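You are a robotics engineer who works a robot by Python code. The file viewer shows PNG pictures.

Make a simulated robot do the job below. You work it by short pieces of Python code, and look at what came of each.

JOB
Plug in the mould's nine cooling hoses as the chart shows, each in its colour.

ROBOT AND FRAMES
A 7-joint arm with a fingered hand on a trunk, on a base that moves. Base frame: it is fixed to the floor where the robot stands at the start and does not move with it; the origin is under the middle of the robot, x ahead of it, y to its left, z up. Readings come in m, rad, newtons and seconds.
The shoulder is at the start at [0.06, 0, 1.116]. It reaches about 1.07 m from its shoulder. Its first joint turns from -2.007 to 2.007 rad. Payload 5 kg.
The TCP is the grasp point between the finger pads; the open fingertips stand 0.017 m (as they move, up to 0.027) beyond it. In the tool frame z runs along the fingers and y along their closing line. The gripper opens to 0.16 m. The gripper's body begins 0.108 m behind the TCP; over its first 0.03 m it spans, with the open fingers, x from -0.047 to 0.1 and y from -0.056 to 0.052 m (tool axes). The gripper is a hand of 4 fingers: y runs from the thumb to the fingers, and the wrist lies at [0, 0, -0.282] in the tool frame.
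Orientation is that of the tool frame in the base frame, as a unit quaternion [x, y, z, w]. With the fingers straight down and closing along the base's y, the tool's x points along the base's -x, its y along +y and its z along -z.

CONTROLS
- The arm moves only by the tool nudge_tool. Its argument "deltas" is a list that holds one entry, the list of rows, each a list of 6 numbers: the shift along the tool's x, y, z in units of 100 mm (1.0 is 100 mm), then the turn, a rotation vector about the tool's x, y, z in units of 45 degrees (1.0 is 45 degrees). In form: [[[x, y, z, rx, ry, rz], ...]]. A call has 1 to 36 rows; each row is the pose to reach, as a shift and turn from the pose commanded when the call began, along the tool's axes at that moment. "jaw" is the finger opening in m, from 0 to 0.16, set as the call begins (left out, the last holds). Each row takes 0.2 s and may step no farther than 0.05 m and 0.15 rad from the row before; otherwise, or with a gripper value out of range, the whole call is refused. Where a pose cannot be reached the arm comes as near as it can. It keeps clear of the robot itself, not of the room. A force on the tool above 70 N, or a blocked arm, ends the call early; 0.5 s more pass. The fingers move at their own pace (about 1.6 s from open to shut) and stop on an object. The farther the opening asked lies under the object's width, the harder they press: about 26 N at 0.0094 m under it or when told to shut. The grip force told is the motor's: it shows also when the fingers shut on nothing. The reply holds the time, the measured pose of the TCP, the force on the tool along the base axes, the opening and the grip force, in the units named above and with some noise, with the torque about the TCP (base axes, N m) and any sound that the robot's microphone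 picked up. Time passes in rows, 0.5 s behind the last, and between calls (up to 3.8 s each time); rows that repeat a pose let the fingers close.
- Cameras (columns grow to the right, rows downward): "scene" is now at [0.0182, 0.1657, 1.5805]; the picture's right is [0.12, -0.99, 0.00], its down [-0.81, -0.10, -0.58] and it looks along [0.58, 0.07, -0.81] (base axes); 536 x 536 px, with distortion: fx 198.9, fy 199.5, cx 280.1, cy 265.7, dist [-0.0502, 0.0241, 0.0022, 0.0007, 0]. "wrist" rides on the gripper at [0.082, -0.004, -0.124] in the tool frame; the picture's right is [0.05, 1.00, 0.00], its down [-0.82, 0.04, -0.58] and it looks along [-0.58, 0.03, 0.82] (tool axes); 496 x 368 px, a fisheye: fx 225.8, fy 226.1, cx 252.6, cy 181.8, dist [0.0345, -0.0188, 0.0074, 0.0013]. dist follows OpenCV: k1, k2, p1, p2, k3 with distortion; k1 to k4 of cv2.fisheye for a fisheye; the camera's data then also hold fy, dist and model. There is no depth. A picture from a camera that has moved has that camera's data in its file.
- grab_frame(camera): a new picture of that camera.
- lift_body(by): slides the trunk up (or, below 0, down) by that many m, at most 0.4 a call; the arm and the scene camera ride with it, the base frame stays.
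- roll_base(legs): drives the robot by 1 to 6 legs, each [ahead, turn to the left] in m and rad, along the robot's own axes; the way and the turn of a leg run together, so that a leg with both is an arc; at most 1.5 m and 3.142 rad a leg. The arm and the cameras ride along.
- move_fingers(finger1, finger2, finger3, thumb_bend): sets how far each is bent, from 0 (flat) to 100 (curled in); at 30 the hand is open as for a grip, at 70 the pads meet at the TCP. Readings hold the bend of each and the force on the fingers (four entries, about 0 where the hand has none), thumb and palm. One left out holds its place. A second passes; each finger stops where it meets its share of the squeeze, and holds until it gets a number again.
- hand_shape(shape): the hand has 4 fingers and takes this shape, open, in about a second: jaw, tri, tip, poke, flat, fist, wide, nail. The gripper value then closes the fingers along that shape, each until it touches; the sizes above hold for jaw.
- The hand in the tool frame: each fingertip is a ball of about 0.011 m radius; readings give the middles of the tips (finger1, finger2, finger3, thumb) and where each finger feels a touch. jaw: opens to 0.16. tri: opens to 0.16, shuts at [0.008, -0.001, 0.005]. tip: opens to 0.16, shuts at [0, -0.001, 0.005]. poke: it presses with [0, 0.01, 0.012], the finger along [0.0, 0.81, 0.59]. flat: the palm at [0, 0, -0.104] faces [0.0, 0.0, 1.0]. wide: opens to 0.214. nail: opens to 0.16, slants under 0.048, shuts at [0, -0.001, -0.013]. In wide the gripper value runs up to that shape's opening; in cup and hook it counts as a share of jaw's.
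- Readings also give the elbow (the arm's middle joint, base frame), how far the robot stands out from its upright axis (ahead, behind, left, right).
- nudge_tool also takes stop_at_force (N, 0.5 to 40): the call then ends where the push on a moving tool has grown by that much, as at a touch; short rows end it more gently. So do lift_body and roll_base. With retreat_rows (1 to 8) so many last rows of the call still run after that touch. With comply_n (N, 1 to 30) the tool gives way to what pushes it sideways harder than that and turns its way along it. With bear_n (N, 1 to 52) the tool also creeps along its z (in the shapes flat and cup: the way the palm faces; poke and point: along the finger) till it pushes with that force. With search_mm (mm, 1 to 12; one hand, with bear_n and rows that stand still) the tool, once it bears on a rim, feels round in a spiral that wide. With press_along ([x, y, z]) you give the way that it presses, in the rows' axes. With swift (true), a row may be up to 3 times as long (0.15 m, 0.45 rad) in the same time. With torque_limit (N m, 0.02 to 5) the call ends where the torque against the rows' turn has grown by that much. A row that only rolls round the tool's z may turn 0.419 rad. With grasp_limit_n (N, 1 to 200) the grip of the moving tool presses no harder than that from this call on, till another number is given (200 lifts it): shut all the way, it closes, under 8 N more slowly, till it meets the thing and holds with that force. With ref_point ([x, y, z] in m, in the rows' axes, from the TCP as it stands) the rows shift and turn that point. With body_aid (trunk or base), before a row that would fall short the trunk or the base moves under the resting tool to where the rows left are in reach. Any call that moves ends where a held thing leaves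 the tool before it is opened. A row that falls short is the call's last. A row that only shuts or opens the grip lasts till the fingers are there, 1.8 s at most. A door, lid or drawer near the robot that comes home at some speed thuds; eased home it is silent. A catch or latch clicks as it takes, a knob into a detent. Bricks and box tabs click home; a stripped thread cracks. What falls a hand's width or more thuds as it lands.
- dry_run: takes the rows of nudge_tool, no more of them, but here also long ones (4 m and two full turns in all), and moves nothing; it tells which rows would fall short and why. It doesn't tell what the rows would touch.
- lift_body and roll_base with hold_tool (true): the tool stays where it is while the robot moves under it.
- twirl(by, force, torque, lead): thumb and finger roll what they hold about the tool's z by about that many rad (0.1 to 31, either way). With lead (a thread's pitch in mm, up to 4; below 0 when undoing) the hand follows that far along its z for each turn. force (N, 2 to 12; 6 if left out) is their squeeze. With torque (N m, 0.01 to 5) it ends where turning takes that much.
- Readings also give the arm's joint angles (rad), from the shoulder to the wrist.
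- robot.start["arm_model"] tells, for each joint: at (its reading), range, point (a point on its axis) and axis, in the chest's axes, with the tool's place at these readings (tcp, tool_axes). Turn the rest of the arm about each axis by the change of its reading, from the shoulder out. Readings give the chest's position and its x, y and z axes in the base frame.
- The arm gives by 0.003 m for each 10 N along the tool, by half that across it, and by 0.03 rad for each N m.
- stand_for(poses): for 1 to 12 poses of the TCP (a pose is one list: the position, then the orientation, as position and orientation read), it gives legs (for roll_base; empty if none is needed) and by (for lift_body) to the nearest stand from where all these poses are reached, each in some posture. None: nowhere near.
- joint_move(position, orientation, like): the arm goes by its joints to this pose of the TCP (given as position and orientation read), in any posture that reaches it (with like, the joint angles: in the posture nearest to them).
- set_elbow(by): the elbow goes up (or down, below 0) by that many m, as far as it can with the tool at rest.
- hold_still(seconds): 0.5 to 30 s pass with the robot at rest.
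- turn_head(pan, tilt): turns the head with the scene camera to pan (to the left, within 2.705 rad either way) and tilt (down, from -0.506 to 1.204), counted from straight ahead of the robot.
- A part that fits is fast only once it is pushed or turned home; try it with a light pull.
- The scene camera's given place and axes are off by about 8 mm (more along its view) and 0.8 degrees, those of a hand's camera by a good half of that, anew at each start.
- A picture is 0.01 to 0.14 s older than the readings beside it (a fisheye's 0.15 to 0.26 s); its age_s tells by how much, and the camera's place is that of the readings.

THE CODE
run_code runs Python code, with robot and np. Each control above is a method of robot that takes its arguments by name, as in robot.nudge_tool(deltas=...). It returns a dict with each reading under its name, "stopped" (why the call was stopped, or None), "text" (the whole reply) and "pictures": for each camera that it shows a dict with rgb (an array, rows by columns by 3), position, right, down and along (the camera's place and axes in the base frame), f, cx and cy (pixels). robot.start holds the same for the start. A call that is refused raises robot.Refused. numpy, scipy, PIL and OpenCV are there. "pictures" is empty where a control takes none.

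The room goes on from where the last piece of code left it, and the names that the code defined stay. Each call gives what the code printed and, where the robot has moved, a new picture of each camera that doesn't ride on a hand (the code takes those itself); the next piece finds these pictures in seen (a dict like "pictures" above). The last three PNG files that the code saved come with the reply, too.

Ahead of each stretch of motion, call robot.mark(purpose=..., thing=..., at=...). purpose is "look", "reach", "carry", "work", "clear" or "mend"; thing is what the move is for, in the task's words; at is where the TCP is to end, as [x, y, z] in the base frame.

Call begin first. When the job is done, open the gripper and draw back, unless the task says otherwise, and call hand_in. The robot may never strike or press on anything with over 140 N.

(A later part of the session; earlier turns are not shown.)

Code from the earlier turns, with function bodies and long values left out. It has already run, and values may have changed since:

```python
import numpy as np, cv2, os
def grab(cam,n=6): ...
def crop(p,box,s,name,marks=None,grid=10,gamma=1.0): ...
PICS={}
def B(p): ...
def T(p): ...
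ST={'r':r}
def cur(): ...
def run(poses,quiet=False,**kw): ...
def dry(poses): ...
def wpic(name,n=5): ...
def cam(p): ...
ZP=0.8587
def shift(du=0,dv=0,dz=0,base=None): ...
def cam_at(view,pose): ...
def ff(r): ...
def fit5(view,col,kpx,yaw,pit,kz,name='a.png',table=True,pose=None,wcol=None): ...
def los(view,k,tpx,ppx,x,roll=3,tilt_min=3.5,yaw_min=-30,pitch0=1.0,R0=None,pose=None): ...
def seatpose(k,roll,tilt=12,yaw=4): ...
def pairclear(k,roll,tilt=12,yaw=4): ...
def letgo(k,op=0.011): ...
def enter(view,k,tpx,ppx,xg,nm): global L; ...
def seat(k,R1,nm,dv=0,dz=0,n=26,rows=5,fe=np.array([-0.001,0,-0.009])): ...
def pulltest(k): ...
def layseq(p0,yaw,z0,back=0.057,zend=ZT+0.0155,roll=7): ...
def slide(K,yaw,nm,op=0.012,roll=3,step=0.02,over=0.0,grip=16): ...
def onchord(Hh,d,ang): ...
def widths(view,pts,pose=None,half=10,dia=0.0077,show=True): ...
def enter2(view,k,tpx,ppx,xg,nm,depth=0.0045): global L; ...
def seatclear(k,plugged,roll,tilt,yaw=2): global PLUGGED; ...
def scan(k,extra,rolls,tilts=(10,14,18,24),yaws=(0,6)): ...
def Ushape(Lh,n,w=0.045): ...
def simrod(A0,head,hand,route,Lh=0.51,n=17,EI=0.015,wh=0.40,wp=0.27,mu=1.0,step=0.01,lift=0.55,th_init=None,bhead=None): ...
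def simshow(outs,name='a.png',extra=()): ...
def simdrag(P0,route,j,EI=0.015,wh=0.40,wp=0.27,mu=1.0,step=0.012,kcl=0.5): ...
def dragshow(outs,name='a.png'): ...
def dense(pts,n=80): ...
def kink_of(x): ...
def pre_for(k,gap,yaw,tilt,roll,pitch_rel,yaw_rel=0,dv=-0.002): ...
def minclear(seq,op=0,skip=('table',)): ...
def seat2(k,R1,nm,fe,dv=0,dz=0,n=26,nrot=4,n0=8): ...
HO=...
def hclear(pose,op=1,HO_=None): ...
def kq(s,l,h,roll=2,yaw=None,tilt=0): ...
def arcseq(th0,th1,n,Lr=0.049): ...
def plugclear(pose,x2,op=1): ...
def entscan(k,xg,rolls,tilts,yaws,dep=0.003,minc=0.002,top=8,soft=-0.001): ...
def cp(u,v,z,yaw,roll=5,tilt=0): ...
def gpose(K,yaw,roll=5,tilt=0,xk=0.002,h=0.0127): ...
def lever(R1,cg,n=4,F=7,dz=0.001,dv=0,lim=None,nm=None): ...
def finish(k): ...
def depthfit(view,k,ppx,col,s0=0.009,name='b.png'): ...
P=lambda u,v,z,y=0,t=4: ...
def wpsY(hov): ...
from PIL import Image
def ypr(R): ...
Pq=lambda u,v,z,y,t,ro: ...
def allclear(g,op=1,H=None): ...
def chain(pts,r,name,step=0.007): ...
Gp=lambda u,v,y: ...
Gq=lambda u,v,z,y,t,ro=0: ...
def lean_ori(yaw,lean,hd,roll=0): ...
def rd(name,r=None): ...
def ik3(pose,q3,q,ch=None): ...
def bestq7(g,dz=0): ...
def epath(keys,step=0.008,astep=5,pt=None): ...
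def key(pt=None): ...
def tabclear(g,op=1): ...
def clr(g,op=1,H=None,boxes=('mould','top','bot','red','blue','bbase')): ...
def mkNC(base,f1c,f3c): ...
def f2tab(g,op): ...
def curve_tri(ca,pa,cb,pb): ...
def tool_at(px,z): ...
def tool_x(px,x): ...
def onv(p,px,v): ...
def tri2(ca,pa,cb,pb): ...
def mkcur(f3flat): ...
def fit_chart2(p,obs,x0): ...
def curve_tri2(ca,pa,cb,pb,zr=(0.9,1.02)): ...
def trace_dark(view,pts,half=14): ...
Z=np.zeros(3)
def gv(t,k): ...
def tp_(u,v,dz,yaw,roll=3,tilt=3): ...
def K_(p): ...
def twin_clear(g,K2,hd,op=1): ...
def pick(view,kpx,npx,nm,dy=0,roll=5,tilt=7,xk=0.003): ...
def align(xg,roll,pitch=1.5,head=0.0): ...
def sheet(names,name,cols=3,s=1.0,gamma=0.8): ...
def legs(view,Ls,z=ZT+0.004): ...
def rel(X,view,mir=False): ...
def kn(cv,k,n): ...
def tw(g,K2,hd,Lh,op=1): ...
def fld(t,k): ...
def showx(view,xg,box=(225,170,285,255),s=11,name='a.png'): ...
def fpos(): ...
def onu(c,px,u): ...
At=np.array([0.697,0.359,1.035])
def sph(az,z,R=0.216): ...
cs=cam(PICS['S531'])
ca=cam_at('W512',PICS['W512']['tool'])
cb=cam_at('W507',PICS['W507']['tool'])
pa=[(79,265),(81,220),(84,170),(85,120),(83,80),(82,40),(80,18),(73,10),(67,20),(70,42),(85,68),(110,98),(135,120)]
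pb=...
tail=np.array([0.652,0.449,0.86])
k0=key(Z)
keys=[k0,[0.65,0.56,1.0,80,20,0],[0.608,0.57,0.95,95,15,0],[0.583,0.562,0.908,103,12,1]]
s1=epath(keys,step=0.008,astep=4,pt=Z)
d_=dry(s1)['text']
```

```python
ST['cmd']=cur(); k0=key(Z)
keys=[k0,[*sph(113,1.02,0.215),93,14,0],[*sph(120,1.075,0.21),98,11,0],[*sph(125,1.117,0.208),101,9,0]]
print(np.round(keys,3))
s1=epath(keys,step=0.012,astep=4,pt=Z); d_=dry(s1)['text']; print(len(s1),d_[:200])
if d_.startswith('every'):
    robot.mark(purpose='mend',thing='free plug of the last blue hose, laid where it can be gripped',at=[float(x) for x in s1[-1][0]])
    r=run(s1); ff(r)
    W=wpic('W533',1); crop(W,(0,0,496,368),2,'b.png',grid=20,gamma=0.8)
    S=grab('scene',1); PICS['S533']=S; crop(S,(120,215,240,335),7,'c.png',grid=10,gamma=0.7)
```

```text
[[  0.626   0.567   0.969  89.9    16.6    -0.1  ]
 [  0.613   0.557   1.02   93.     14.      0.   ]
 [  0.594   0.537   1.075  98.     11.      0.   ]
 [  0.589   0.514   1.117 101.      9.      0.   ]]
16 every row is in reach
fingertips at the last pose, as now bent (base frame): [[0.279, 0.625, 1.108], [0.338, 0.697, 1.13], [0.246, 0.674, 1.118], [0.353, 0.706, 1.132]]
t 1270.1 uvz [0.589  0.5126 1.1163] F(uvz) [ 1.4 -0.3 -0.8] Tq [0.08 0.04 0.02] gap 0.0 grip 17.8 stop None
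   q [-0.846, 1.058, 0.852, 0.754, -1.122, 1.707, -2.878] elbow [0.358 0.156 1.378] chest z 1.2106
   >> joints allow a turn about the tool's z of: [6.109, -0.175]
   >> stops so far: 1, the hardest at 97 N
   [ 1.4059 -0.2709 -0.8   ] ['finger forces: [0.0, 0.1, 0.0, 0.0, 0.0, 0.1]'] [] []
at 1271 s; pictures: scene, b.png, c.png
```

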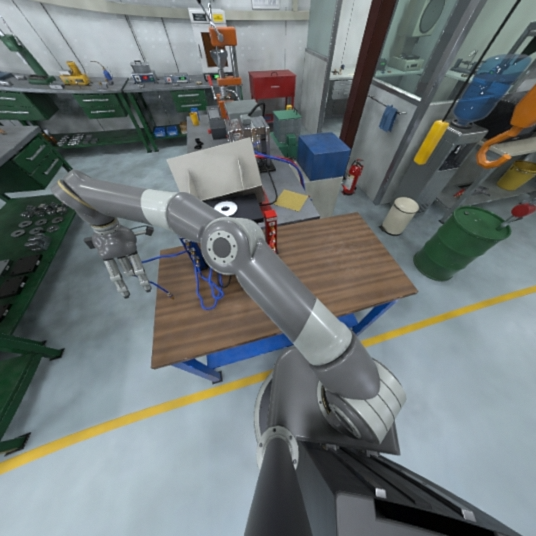

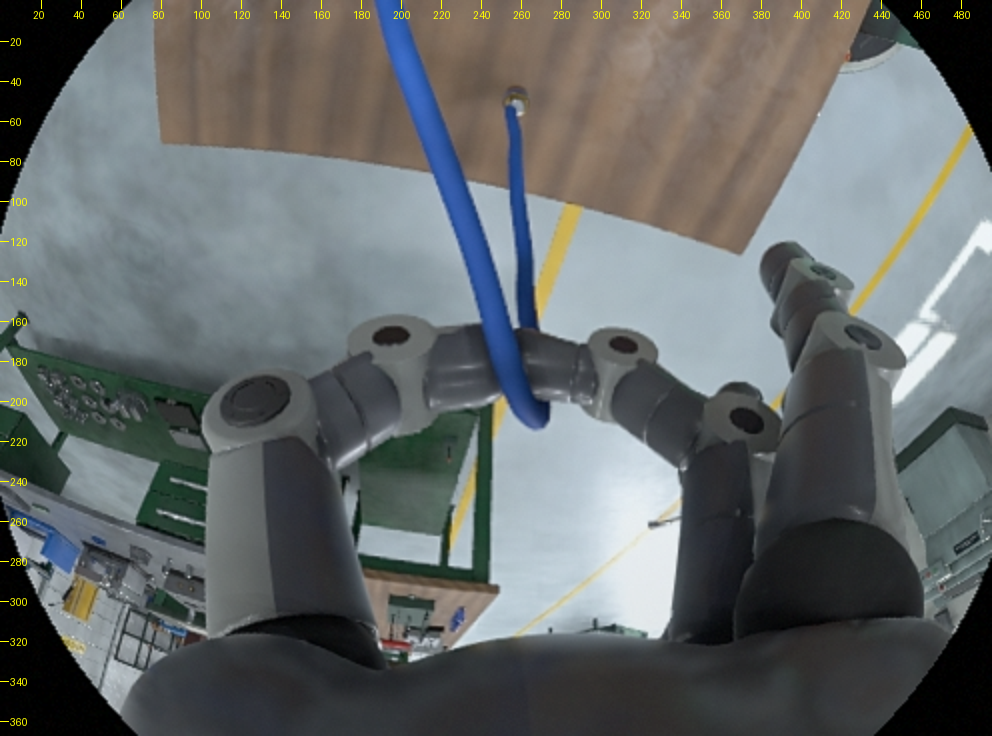

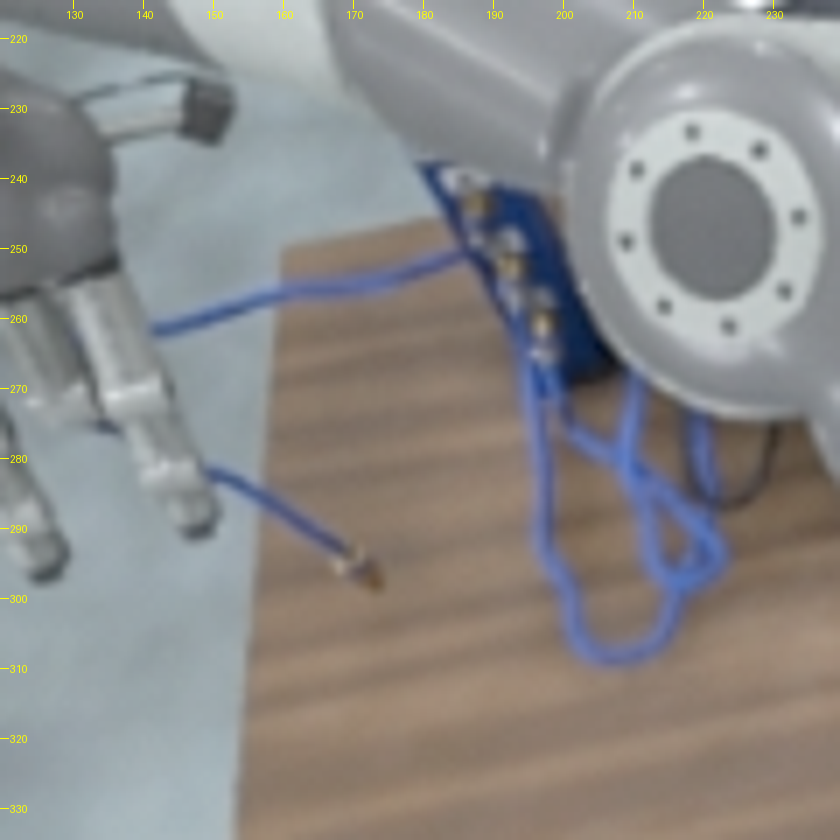

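```python
ims=[]; FR=[]
for i in range(4):
    w=wpic('tmpw',1); s=grab('scene',1); FR.append((w,s))
    ims.append((crop(w,(225,30,275,80),6,None,grid=10,gamma=0.7),crop(s,(155,278,185,308),10,None,grid=5,gamma=0.7)))
out=Image.new('RGB',(1200,600))
for i,(a,b) in enumerate(ims): out.paste(a,(300*i,0)); out.paste(b,(300*i,300))
out.save('a.png')
```

```text
at 1276 s; pictures: a.png
```

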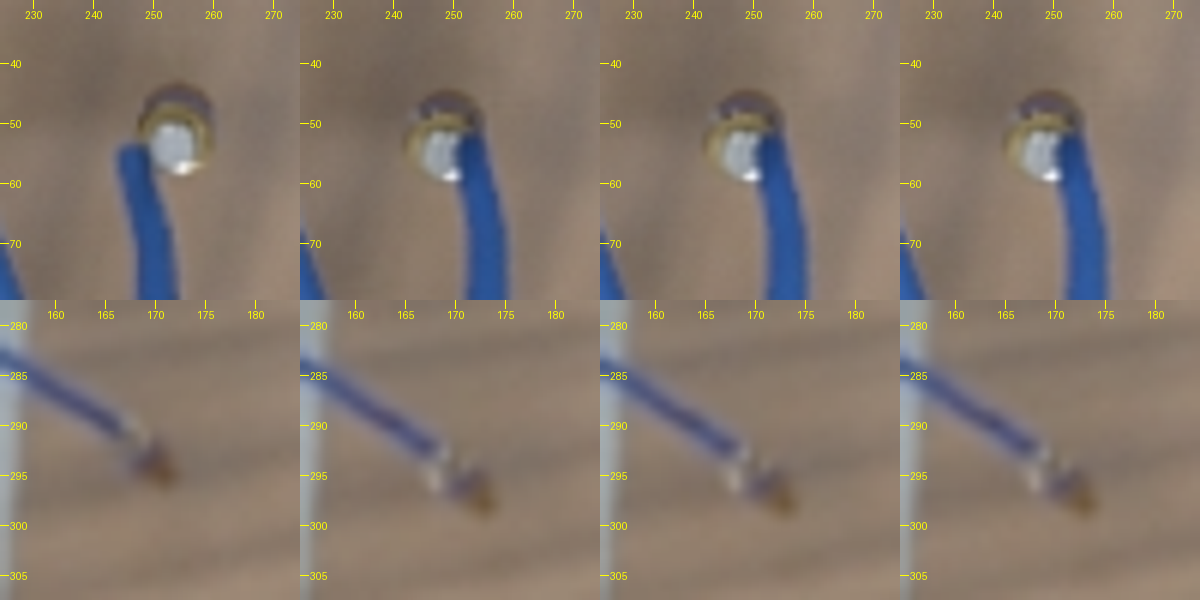

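```python
cv=cam_at('tmpw',PICS['tmpw']['tool']); tl,er=tri2(cv,(249.5,55),cam(FR[-1][1]),(168.2,293)); print(tl,er,np.linalg.norm(tl[:2]-At[:2]),np.degrees(np.arctan2(*(tl[:2]-At[:2])[::-1])))
k0=key(Z); zt_=1.117-(tl[2]-0.9015); print(zt_)
e_=np.array([np.cos(np.radians(122)),np.sin(np.radians(122))])
P0=np.array(k0[:2])+0.005*e_
keys=[k0,[*P0,zt_+0.001,101,9,0],[*(P0-0.022*e_),zt_-0.008,101,9,0],[*(P0-0.04*e_),zt_-0.028,101,9,0],[*(P0-0.045*e_),zt_-0.045,101,9,0]]
s1=epath(keys,step=0.006,astep=4,pt=Z); d_=dry(s1)['text']; print(len(s1),d_[:60],np.round(keys,3))
if d_.startswith('every') and 1.09<zt_<1.118:
    r=run(s1); ff(r)
    W=wpic('W534',1); crop(W,(0,0,496,368),2,'b.png',grid=20,gamma=0.8)
    S=grab('scene',2); PICS['S534']=S; crop(S,(120,215,240,335),7,'c.png',grid=10,gamma=0.7)
```

```text
[0.5999 0.4916 0.9036] 0.0041 0.16435075296450574 126.21447981063432
1.1149
14 every row is in reach
fingertips at the last pose, as now be [[  0.589   0.514   1.117 101.      9.      0.   ]
 [  0.586   0.518   1.116 101.      9.      0.   ]
 [  0.598   0.499   1.107 101.      9.      0.   ]
 [  0.607   0.484   1.087 101.      9.      0.   ]
 [  0.61    0.48    1.07  101.      9.      0.   ]]
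t 1280.1 uvz [0.6097 0.4783 1.069 ] F(uvz) [0.2 0.4 0.1] Tq [ 0.   -0.02 -0.05] gap 0.0 grip 18.1 stop None
   q [-0.731, 1.082, 0.899, 0.89, -1.124, 1.581, -2.833] elbow [0.38  0.12  1.374] chest z 1.2124
   >> joints allow a turn about the tool's z of: [6.109, -0.175]
   >> stops so far: 1, the hardest at 97 N
   [0.1563 0.3682 0.1   ] ['finger forces: [0.1, 0.0, 0.2, 0.1, 0.0, 0.0]'] [] []
at 1280 s; pictures: scene, b.png, c.png
```

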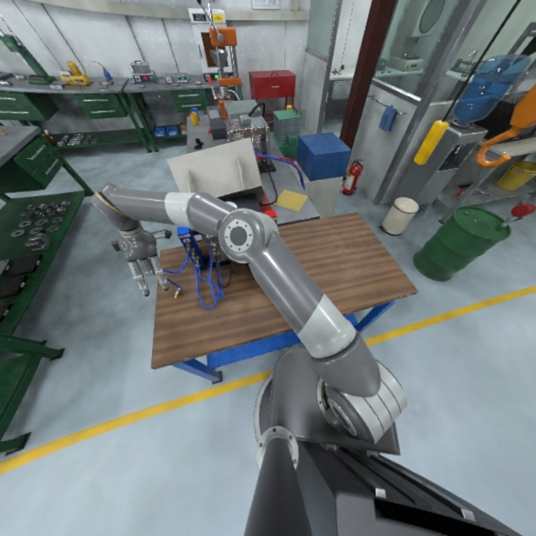

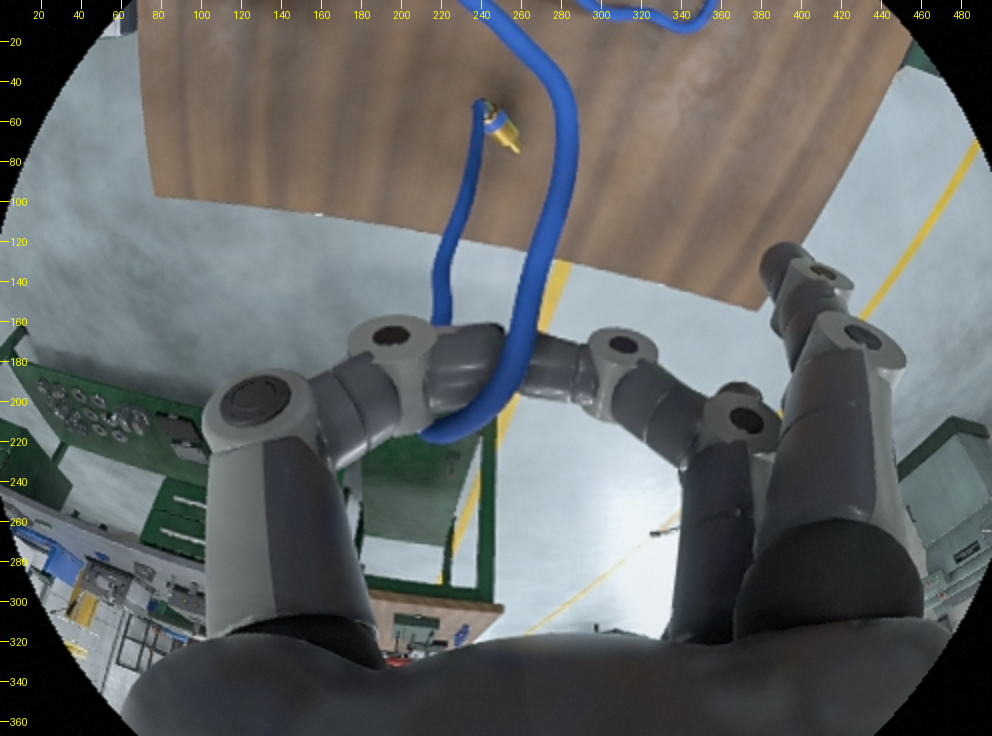

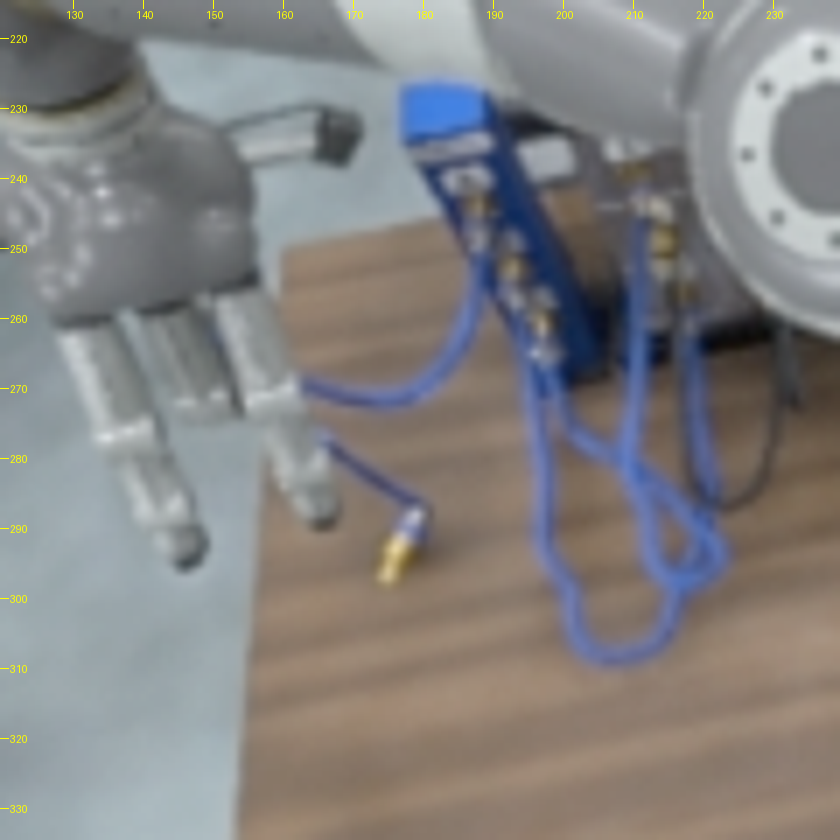

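```python
W=wpic('W535',3); crop(W,(220,35,280,90),14,'a.png',grid=5,gamma=0.7)
cv=cam_at('W535',W['tool']); print(kn(cv,(241.5,51),(258,75)))
print(kn(cam(PICS['S534']),(179.5,286.5),(174,297.5)))
```

```text
(array([0.6334, 0.4511]), np.float64(135.96054024928125), np.float64(0.04241188383509576))
(array([0.6507, 0.4633]), np.float64(154.70513528495977), np.float64(0.057587445089856894))
at 1280 s; pictures: a.png
```

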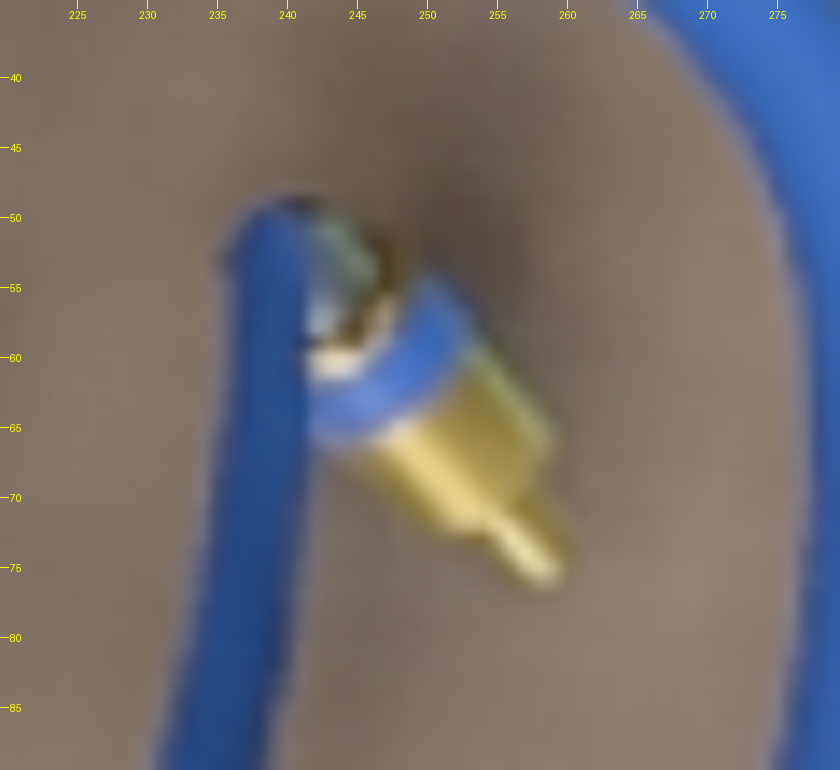

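```python
k0=key(Z); tail=np.array([0.635,0.445,0.86])
keys=[k0,[0.575,0.455,1.055,106,8,0],[0.53,0.425,1.028,110,7,0],[0.503,0.385,0.995,112,7,0],[0.497,0.365,0.975,112,7,0]]
for k in keys: a=np.linalg.norm(np.array(k[:3])-At); b=np.linalg.norm(np.array(k[:3])-tail); print(np.round(k,3),a.round(3),b.round(3))
s1=epath(keys,step=0.009,astep=4,pt=Z); d_=dry(s1)['text']; print(len(s1),d_[:200]); print(clr(s1[-1],0,{'B':HO['B'],'1':HO['1']}))
if d_.startswith('every'):
    robot.mark(purpose='mend',thing='free leg of the last blue hose, laid over hose B',at=[float(x) for x in s1[-1][0]])
    r=run(s1); ff(r)
    W=wpic('W536',1); crop(W,(0,0,496,368),2,'b.png',grid=20,gamma=0.8)
    S=grab('scene',2); PICS['S536']=S; crop(S,(130,215,250,335),7,'c.png',grid=10,gamma=0.7)
```

```text
[  0.61   0.48   1.07 101.     9.     0.  ] 0.153 0.214
[  0.575   0.455   1.055 106.      8.      0.   ] 0.157 0.204
[  0.53    0.425   1.028 110.      7.      0.   ] 0.18 0.199
[  0.503   0.385   0.995 112.      7.      0.   ] 0.2 0.198
[  0.497   0.365   0.975 112.      7.      0.   ] 0.209 0.197
23 every row is in reach
fingertips at the last pose, as now bent (base frame): [[0.269, 0.442, 0.966], [0.312, 0.524, 0.988], [0.227, 0.484, 0.975], [0.325, 0.536, 0.99]]
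([('plugA', (0.1265, 'th2')), ('plugB', (0.1351, 'th2'))], {'B': (0.0977, 'th1'), '1': (0.0702, 'f20')}, 0.1118)
t 1285.2 uvz [0.4966 0.3648 0.9741] F(uvz) [ 0.1  0.1 -0.3] Tq [0.03 0.03 0.02] gap 0.0 grip 18.4 stop None
   q [-0.379, 0.927, 1.002, 1.682, -1.098, 1.127, -2.602] elbow [0.38  0.004 1.427] chest z 1.2129
   >> joints allow a turn about the tool's z of: [6.283, -0.349]
   >> stops so far: 1, the hardest at 97 N
   [ 0.1311  0.053  -0.3   ] ['finger forces: [0.1, 0.1, 0.1, 0.0, 0.0, 0.0]'] [] []
at 1285 s; pictures: scene, b.png, c.png
```

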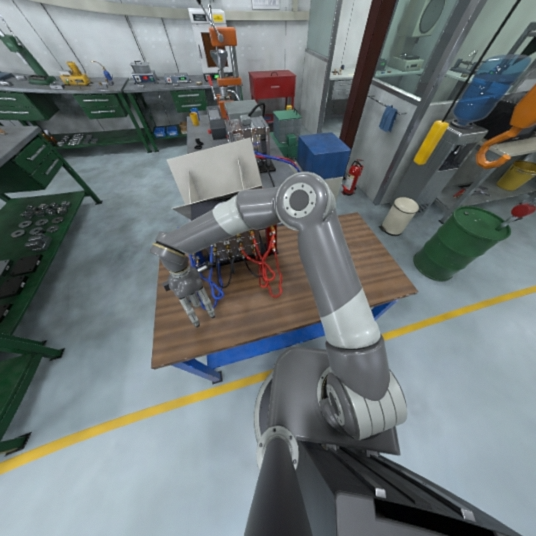

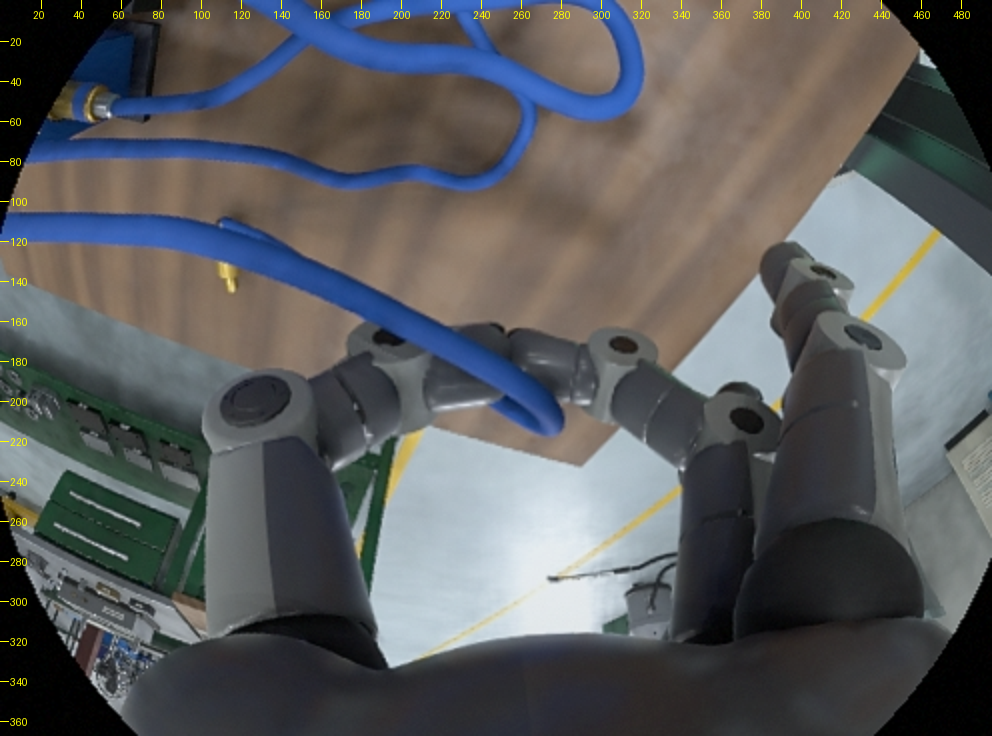

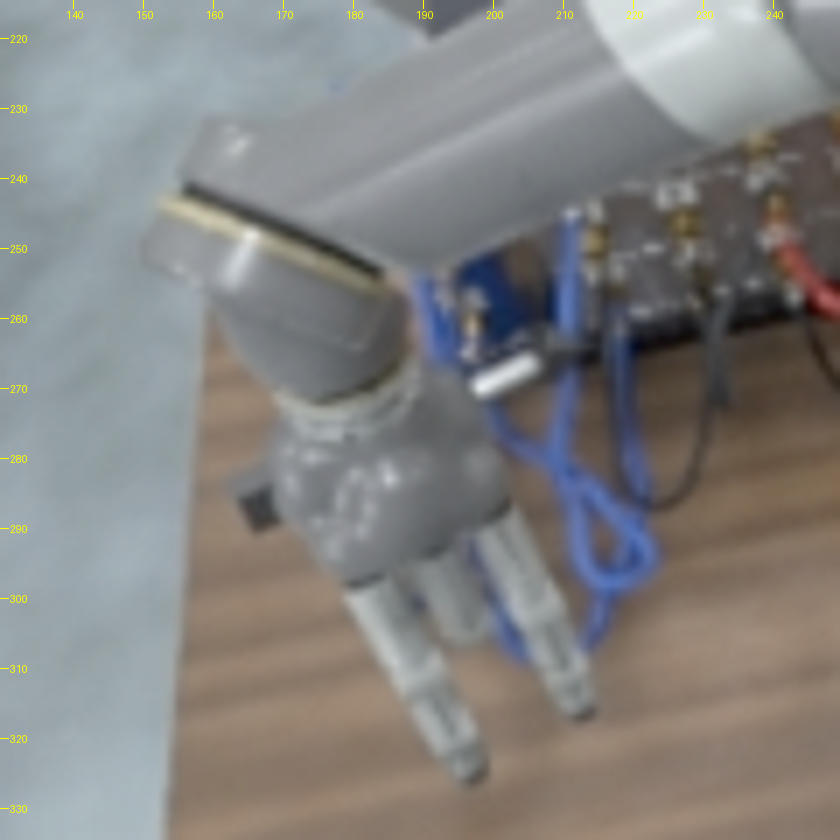

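```python
cv=cam_at('W536',PICS['W536']['tool']); print(kn(cv,(111,111),(116,144)))
crop(PICS['W536'],(80,90,170,160),10,'a.png',grid=10,gamma=0.7)
pa=[(20,75),(60,74),(100,75),(140,81),(170,90),(205,85),(235,91),(255,80),(263,58),(245,28)]
ca=cam_at('W512',PICS['W512']['tool']); pb=[(180,160),(183,150),(190,120),(197,95),(197,75),(192,55),(194,35),(193,20),(182,11),(165,9),(148,17),(135,40)]
curve_tri2(cv,pa,ca,pb,zr=(0.85,1.0))
pa=[(130,3),(170,22),(215,29),(255,38),(290,52),(310,48),(315,30),(305,10),(280,0)]
pb=[(79,265),(81,220),(84,170),(85,120),(83,80),(82,40),(80,18),(73,10),(67,20),(70,42),(85,68),(110,98),(135,120)]
curve_tri2(cv,pa,ca,pb,zr=(0.9,1.02))
```

```text
(array([0.6548, 0.4347]), np.float64(102.02716656410811), np.float64(0.04922691817274459))
(20, 75) [0.6941 0.3576 0.9606] 53.19 z range [0.95 0.97]
(60, 74) [0.6659 0.3595 0.9406] 21.36 z range [0.933 0.948]
(100, 75) [0.6374 0.3615 0.9206] 0.22 z range [0.92  0.922]
(140, 81) [0.608  0.3678 0.8969] 0.22 z range [0.896 0.899]
(170, 90) [0.5796 0.3714 0.8881] 0.29 z range [0.887 0.89 ]
(205, 85) [0.5506 0.3626 0.8688] 0.15 z range [0.867 0.87 ]
(235, 91) [0.5196 0.3607 0.8594] 0.11 z range [0.858 0.942]
(255, 80) [0.5062 0.3399 0.8644] 0.03 z range [0.861 0.908]
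(263, 58) [0.5068 0.3184 0.85  ] 1.83 z range [0.85  0.865]
(245, 28) [0.536  0.2965 0.8581] 0.06 z range [0.856 0.861]
(130, 3) [0.5928 0.292  0.978 ] 0.27 z range [0.978 0.979]
(170, 22) [0.5842 0.3036 0.931 ] 0.15 z range [0.93  0.975]
(215, 29) [0.5517 0.2964 0.9505] 0.22 z range [0.95  0.964]
(255, 38) [0.5292 0.2918 0.9605] 0.38 z range [0.954 0.961]
(290, 52) [0.5069 0.2914 0.9515] 0.22 z range [0.95  0.966]
(310, 48) [0.4978 0.2836 0.952 ] 0.02 z range [0.946 0.954]
(315, 30) [0.4951 0.2716 0.9315] 0.05 z range [0.93  0.936]
(305, 10) [0.5028 0.2605 0.9075] 0.04 z range [0.906 0.931]
(280, 0) [0.5226 0.2627 0.911 ] 0.14 z range [0.91  0.932]
at 1285 s; pictures: a.png
```

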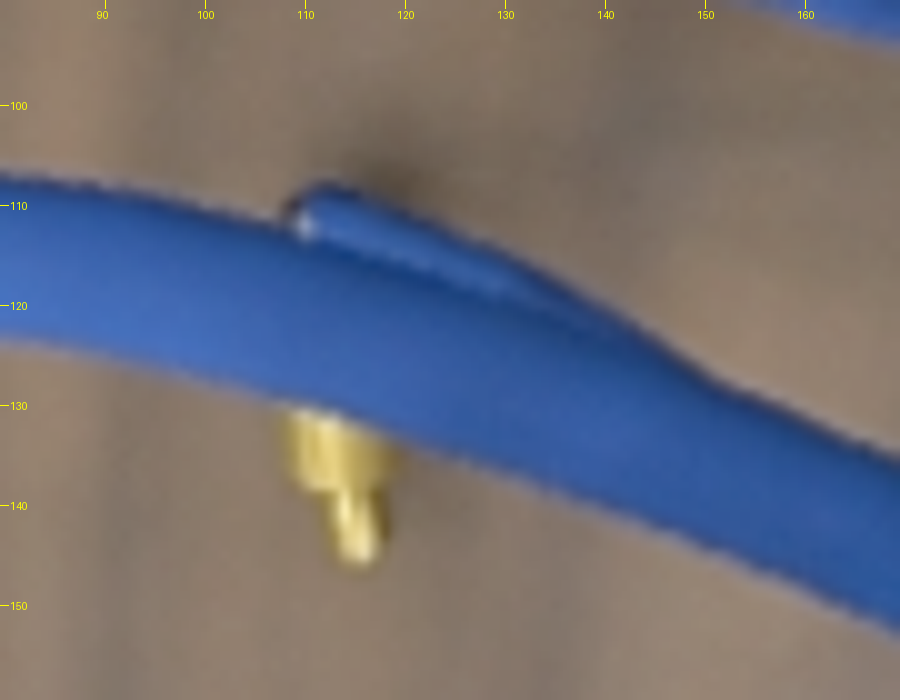

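```python
HO['1']=[[0.694,0.264,1.035],[0.654,0.277,1.008],[0.593,0.292,0.978],[0.55,0.296,0.96],[0.507,0.291,0.952],[0.495,0.275,0.94],[0.503,0.26,0.92],[0.523,0.263,0.915],[0.58,0.295,0.925],[0.66,0.35,0.905],[0.697,0.359,0.914]]
k0=key(Z)
keys=[k0,[0.503,0.325,0.992,113,7,0],[0.513,0.275,0.994,114,7,0],[0.519,0.258,0.984,114,7,0]]
for k in keys: print(np.round(k,3),np.linalg.norm(np.array(k[:3])-At).round(3))
s1=epath(keys,step=0.009,astep=4,pt=Z); d_=dry(s1)['text']; print(len(s1),d_[:200]); print([clr(g,0,{k:HO[k] for k in ('1','6','105')})[1] for g in s1[5::3]+s1[-1:]])
if d_.startswith('every'):
    robot.mark(purpose='mend',thing='free leg of the last blue hose, laid over hose B',at=[float(x) for x in s1[-1][0]])
    r=run(s1); ff(r)
    W=wpic('W537',1); crop(W,(0,0,496,368),2,'b.png',grid=20,gamma=0.8)
    S=grab('scene',2); PICS['S537']=S; crop(S,(130,215,250,335),7,'c.png',grid=10,gamma=0.7)
```

```text
[  0.497   0.365   0.975 112.      7.     -0.   ] 0.209
[  0.503   0.325   0.992 113.      7.      0.   ] 0.202
[  0.513   0.275   0.994 114.      7.      0.   ] 0.206
[  0.519   0.258   0.984 114.      7.      0.   ] 0.211
15 every row is in reach
fingertips at the last pose, as now bent (base frame): [[0.334, 0.35, 0.975], [0.374, 0.434, 0.997], [0.29, 0.391, 0.983], [0.386, 0.446, 0.999]]
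[{'1': (0.0449, 'f20'), '6': (0.1309, 'th1'), '105': (0.1182, 'th1')}, {'1': (0.0351, 'th1'), '6': (0.109, 'th1'), '105': (0.1082, 'th1')}, {'1': (0.0304, 'th1'), '6': (0.0881, 'th1'), '105': (0.1012, 'th1')}, {'1': (0.0263, 'th1'), '6': (0.0696, 'th1'), '105': (0.0872, 'th1')}, {'1': (0.0263, 'th1'), '6': (0.0696, 'th1'), '105': (0.0872, 'th1')}]
t 1288.7 uvz [0.5195 0.2569 0.9843] F(uvz) [4.6 3.8 0.2] Tq [-0.08  0.01  0.18] gap 0.0 grip 18.1 stop None
   q [-0.112, 0.867, 1.059, 1.817, -1.079, 1.108, -2.791] elbow [ 0.36  -0.081  1.447] chest z 1.2123
   >> joints allow a turn about the tool's z of: [6.283, -0.175]
   >> stops so far: 1, the hardest at 97 N
   [4.5562 3.8237 0.2   ] ['finger forces: [0.0, 0.0, 0.0, 0.1, 0.0, 0.0]'] [] []
at 1289 s; pictures: scene, b.png, c.png
```

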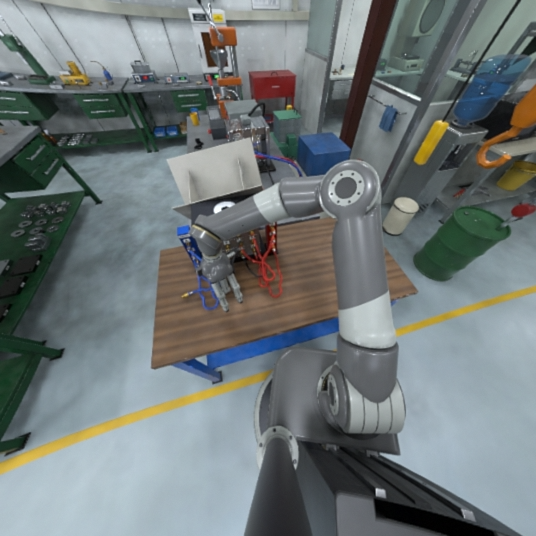

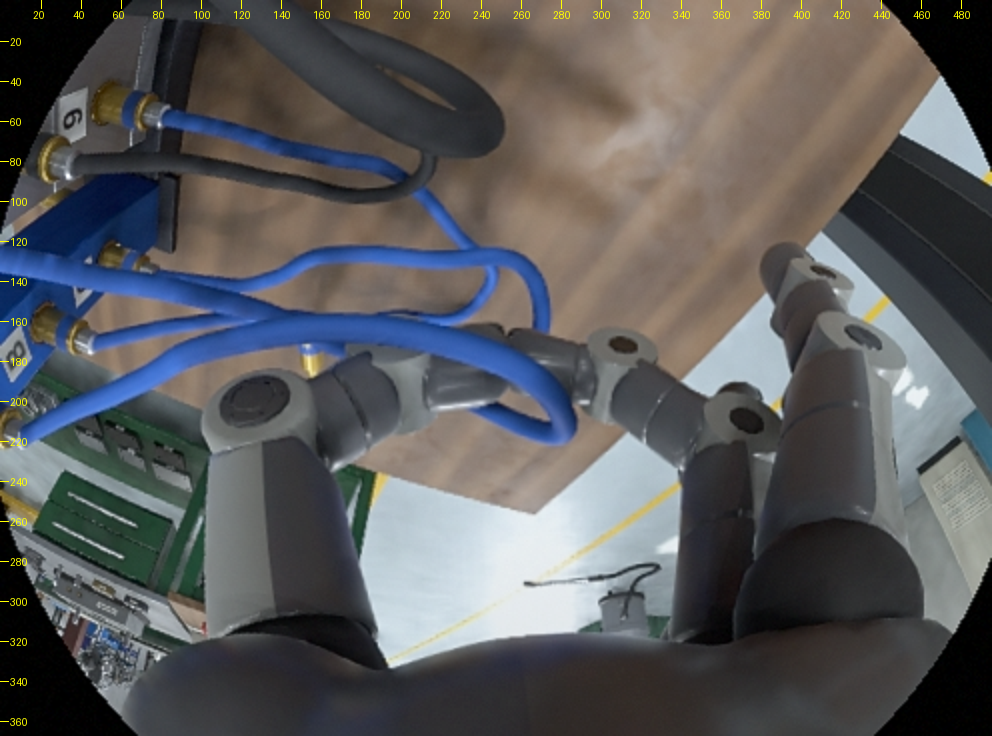

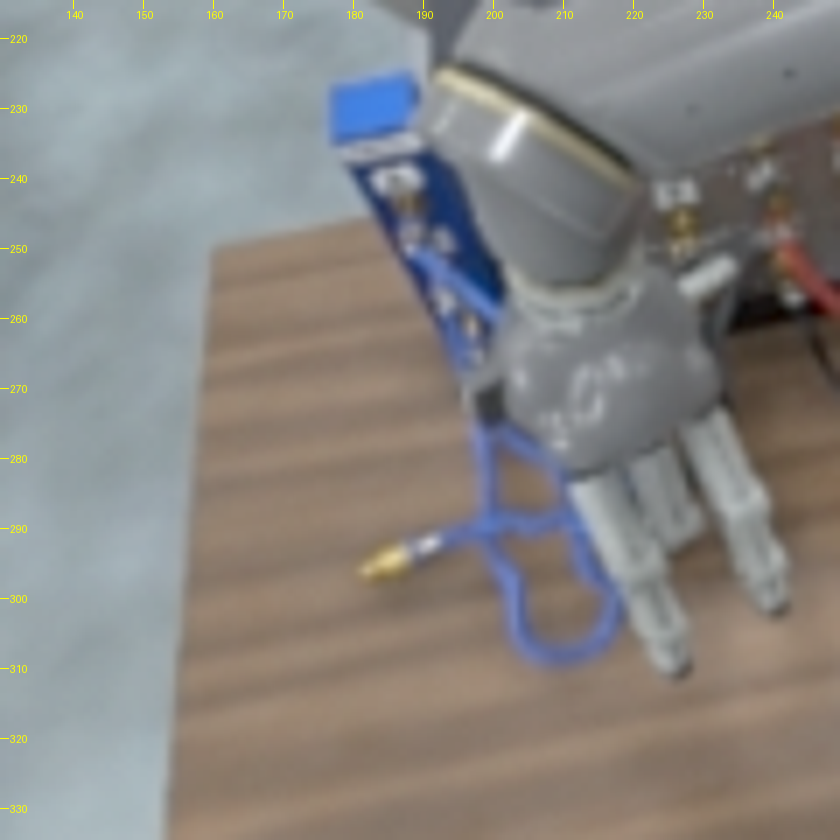

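```python
ST['cmd']=cur(); k0=key(Z)
s1=epath([k0,[0.531,0.252,0.986,114,7,0]],step=0.006,astep=4,pt=Z)
robot.mark(purpose='clear',thing='bend of the last blue hose',at=[float(x) for x in B([0.53,0.26,1.05])])
r=run(s1,quiet=True); ff(r)
g=ST['cmd']; r=run([g,shift(0,0,0.004),shift(0,0,0.010),shift(0,0,0.016),shift(0,0,0.02)],jaw=0.07,grasp_limit_n=18); ff(r)
W=wpic('W538',1); crop(W,(0,0,496,368),2,'b.png',grid=20,gamma=0.8)
S=grab('scene',2); PICS['S538']=S; crop(S,(130,215,250,335),7,'c.png',grid=10,gamma=0.7)
```

```text
[-0.3179  0.7867  1.2   ] ['finger forces: [0.1, 0.1, 0.1, 0.0, 0.1, 0.0]'] [] []
t 1292.3 uvz [0.5301 0.2523 1.005 ] F(uvz) [ 0.4 -0.5  0.4] Tq [-0.02  0.03  0.02] gap 0.0701 grip 0.1 stop None
   q [-0.094, 0.843, 1.075, 1.785, -1.056, 1.155, -2.833] elbow [ 0.354 -0.079  1.455] chest z 1.2123
   >> joints allow a turn about the tool's z of: [6.283, -0.175]
   >> stops so far: 1, the hardest at 97 N
   [ 0.4351 -0.5106  0.4   ] ['finger forces: [0.1, 0.0, 0.1, 0.0, 0.0, 0.0]'] [] []
at 1292 s; pictures: scene, b.png, c.png
```

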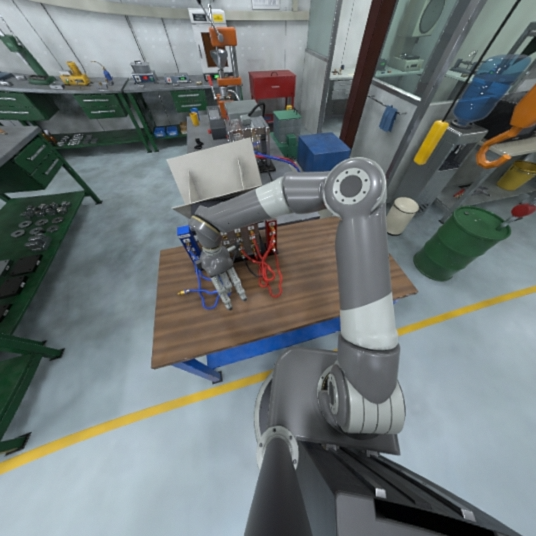

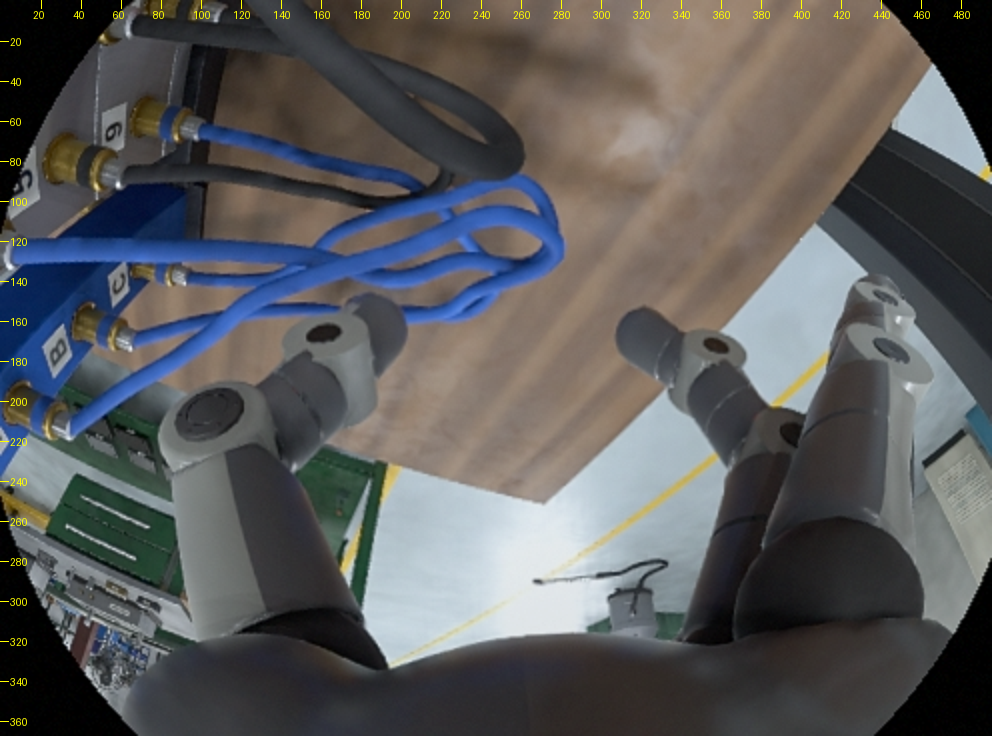

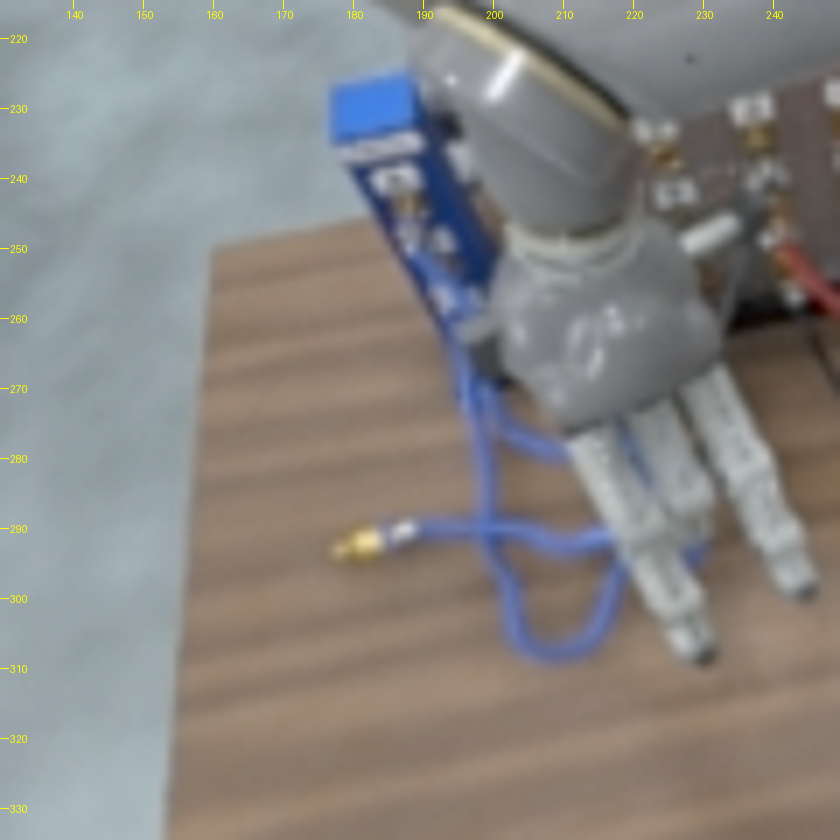

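```python
cs=cam(PICS['S538']); KT,hT,lT=kn(cs,(188.8,290),(177,293.3)); print(KT,hT,lT)
KT=KT+np.array([-0.008,-0.005])
gb=gpose(np.r_[KT,ZP],80,roll=4,tilt=5,xk=0.003,h=0.0128); kb=[*T(gb[0]),*ypr(gb[1])]
k0=key(Z); kh=[kb[0],kb[1],0.925,80,5,4]
keys=[k0,[0.545,0.32,1.02,104,6,1],[0.585,0.405,0.985,88,5,3],kh]
s1=epath(keys,step=0.018,astep=6,pt=Z); d_=dry(s1)['text']; print(len(s1),d_[:60])
HO['A']=[[0.697,0.359,1.035],[0.62,0.315,0.985],[0.56,0.275,0.95],[0.52,0.245,0.935]]
print(min(clr(g,1)[0][0][1][0] for g in s1),[min(clr(g,1,{k:HO[k]})[1][k][0] for g in s1) for k in ('A','B','1')])
if d_.startswith('every'):
    robot.mark(purpose='reach',thing='second plug of the last blue hose',at=[float(x) for x in gb[0]])
    r=run(s1,jaw=0.019,grasp_limit_n=18); ff(r)
    W=wpic('W539',3); crop(W,(0,0,496,368),2,'b.png',grid=20,gamma=0.8)
    S=grab('scene',3); PICS['S539']=S; crop(S,(130,215,250,335),7,'c.png',grid=10,gamma=0.7)
```

```text
[0.6194 0.4212] 92.66936853022915 0.05338043300448153
15 every row is in reach
fingertips at the last pose, as now be
0.0292 [0.0228, 0.0255, 0.0331]
t 1295.7 uvz [0.6117 0.4196 0.9246] F(uvz) [-0.2  0.4  0. ] Tq [ 0.01 -0.    0.01] gap 0.0191 grip 0.1 stop None
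   q [-0.625, 1.185, 0.836, 1.108, -1.105, 1.318, -2.34] elbow [0.408 0.086 1.332] chest z 1.2128
   >> joints allow a turn about the tool's z of: [6.283, -0.698]
   >> stops so far: 1, the hardest at 97 N
   [-0.1589  0.3934  0.    ] ['finger forces: [0.0, 0.0, 0.0, 0.1, 0.0, 0.1]'] [] []
at 1296 s; pictures: scene, b.png, c.png
```

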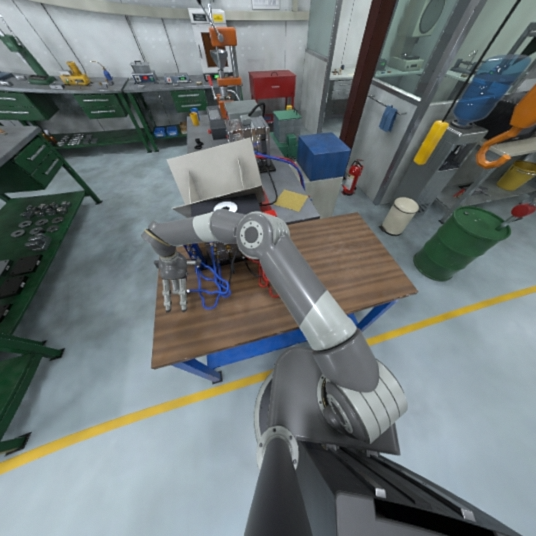

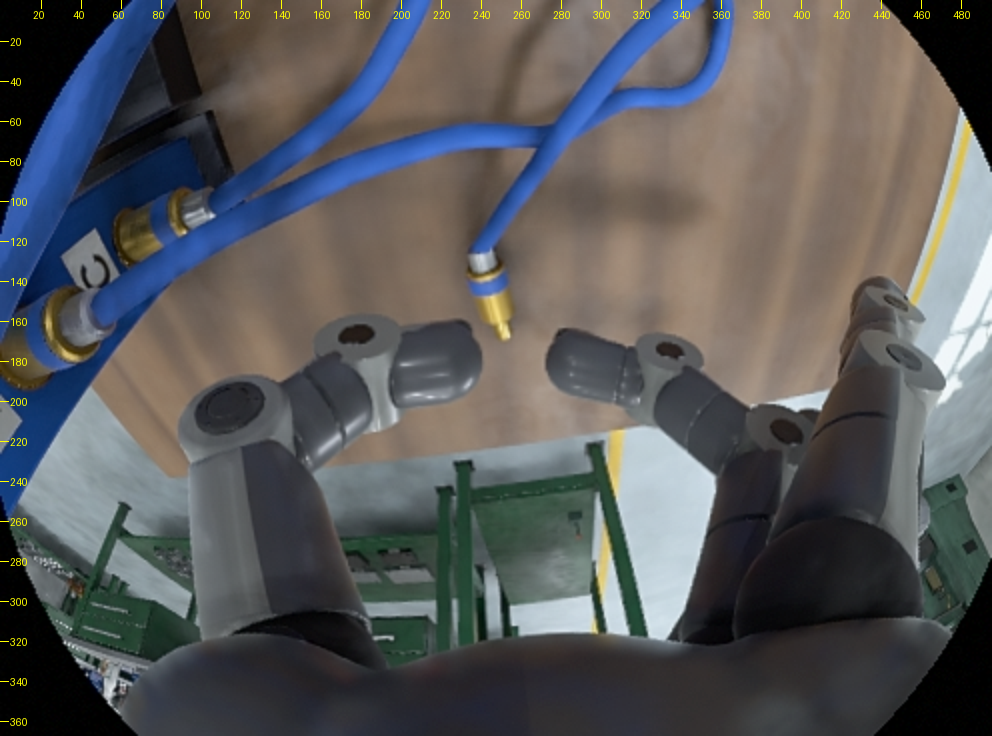

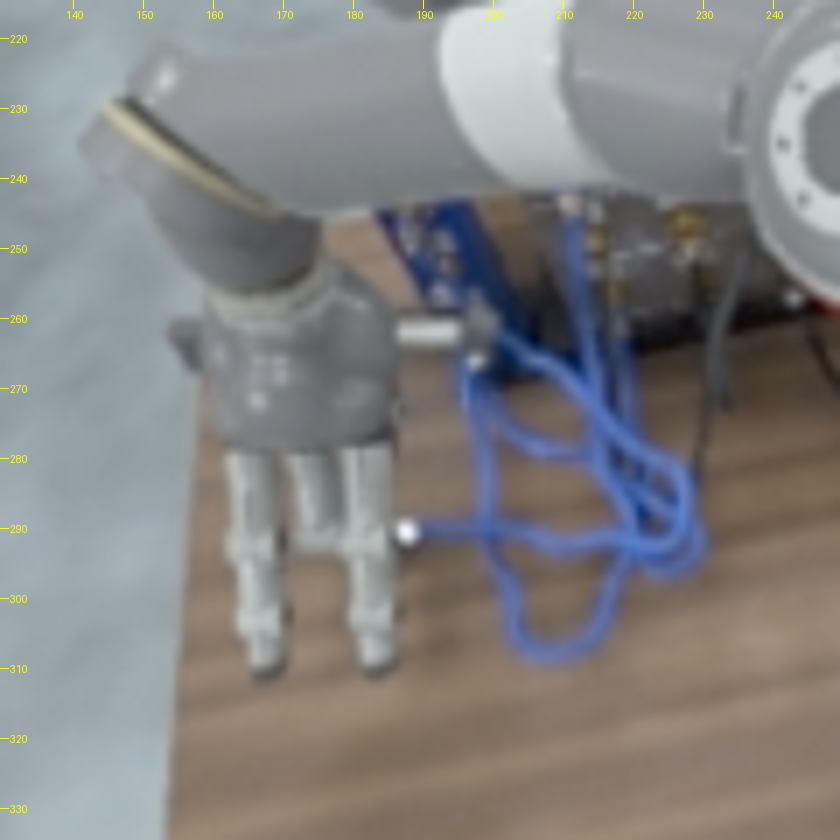

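```python
cv=cam_at('W539',PICS['W539']['tool']); crop(PICS['W539'],(215,95,285,180),10,'a.png',grid=5,gamma=0.7)
KT,hT,lT=kn(cv,(240,123.5),(252,168)); print(KT,hT,lT)
ca=cam_at('W538',PICS['W538']['tool'])
pa=[(40,212),(75,188),(105,165),(130,145),(160,133),(200,122),(235,107),(260,106),(278,120),(265,132),(240,130)]
pb=[(188,250),(195,256),(201,261.5),(208,267),(214,273),(220,278),(226,281.5),(228,286),(226.5,291),(222,292.3),(210,292.5),(200,290),(190,290)]
curve_tri2(ca,pa,cam(PICS['S539']),pb,zr=(0.88,1.04))
print('lower'); curve_tri2(cv,[(250,110),(265,88),(283,63),(305,37),(335,8)],cam(PICS['S539']),[(188,290),(195,290),(202,290.3),(210,292.5),(222,292.3)],zr=(0.85,0.95))
```

```text
[0.6192 0.4163] 93.8624910706816 0.051272007379123456
(40, 212) [0.6922 0.3552 1.0327] 0.08 z range [1.031 1.035]
(75, 188) [0.6593 0.328  1.0113] 0.09 z range [1.009 1.014]
(105, 165) [0.6378 0.3075 0.9933] 0.11 z range [0.989 0.997]
(130, 145) [0.6234 0.2932 0.976 ] 0.05 z range [0.973 0.98 ]
(160, 133) [0.6023 0.2783 0.9667] 0.08 z range [0.962 0.971]
(200, 122) [0.5744 0.2584 0.962 ] 0.03 z range [0.958 0.966]
(235, 107) [0.5538 0.2373 0.9573] 0.06 z range [0.885 0.961]
(260, 106) [0.5348 0.232  0.9473] 0.16 z range [0.917 0.954]
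(278, 120) [0.522  0.2286 0.9673] 0.44 z range [0.941 0.973]
(265, 132) [0.5317 0.2327 0.9867] 0.07 z range [0.936 0.991]
(240, 130) [0.5343 0.2764 0.916 ] 0.05 z range [0.912 0.984]
lower
(250, 110) [0.6085 0.401  0.8683] 0.04 z range [0.862 0.874]
(265, 88) [0.5952 0.3801 0.8808] 0.04 z range [0.875 0.886]
(283, 63) [0.5823 0.3607 0.8921] 0.02 z range [0.888 0.897]
(305, 37) [0.5692 0.3436 0.9017] 0.04 z range [0.897 0.906]
(335, 8) [0.5534 0.326  0.9117] 0.02 z range [0.908 0.916]
at 1296 s; pictures: a.png
```

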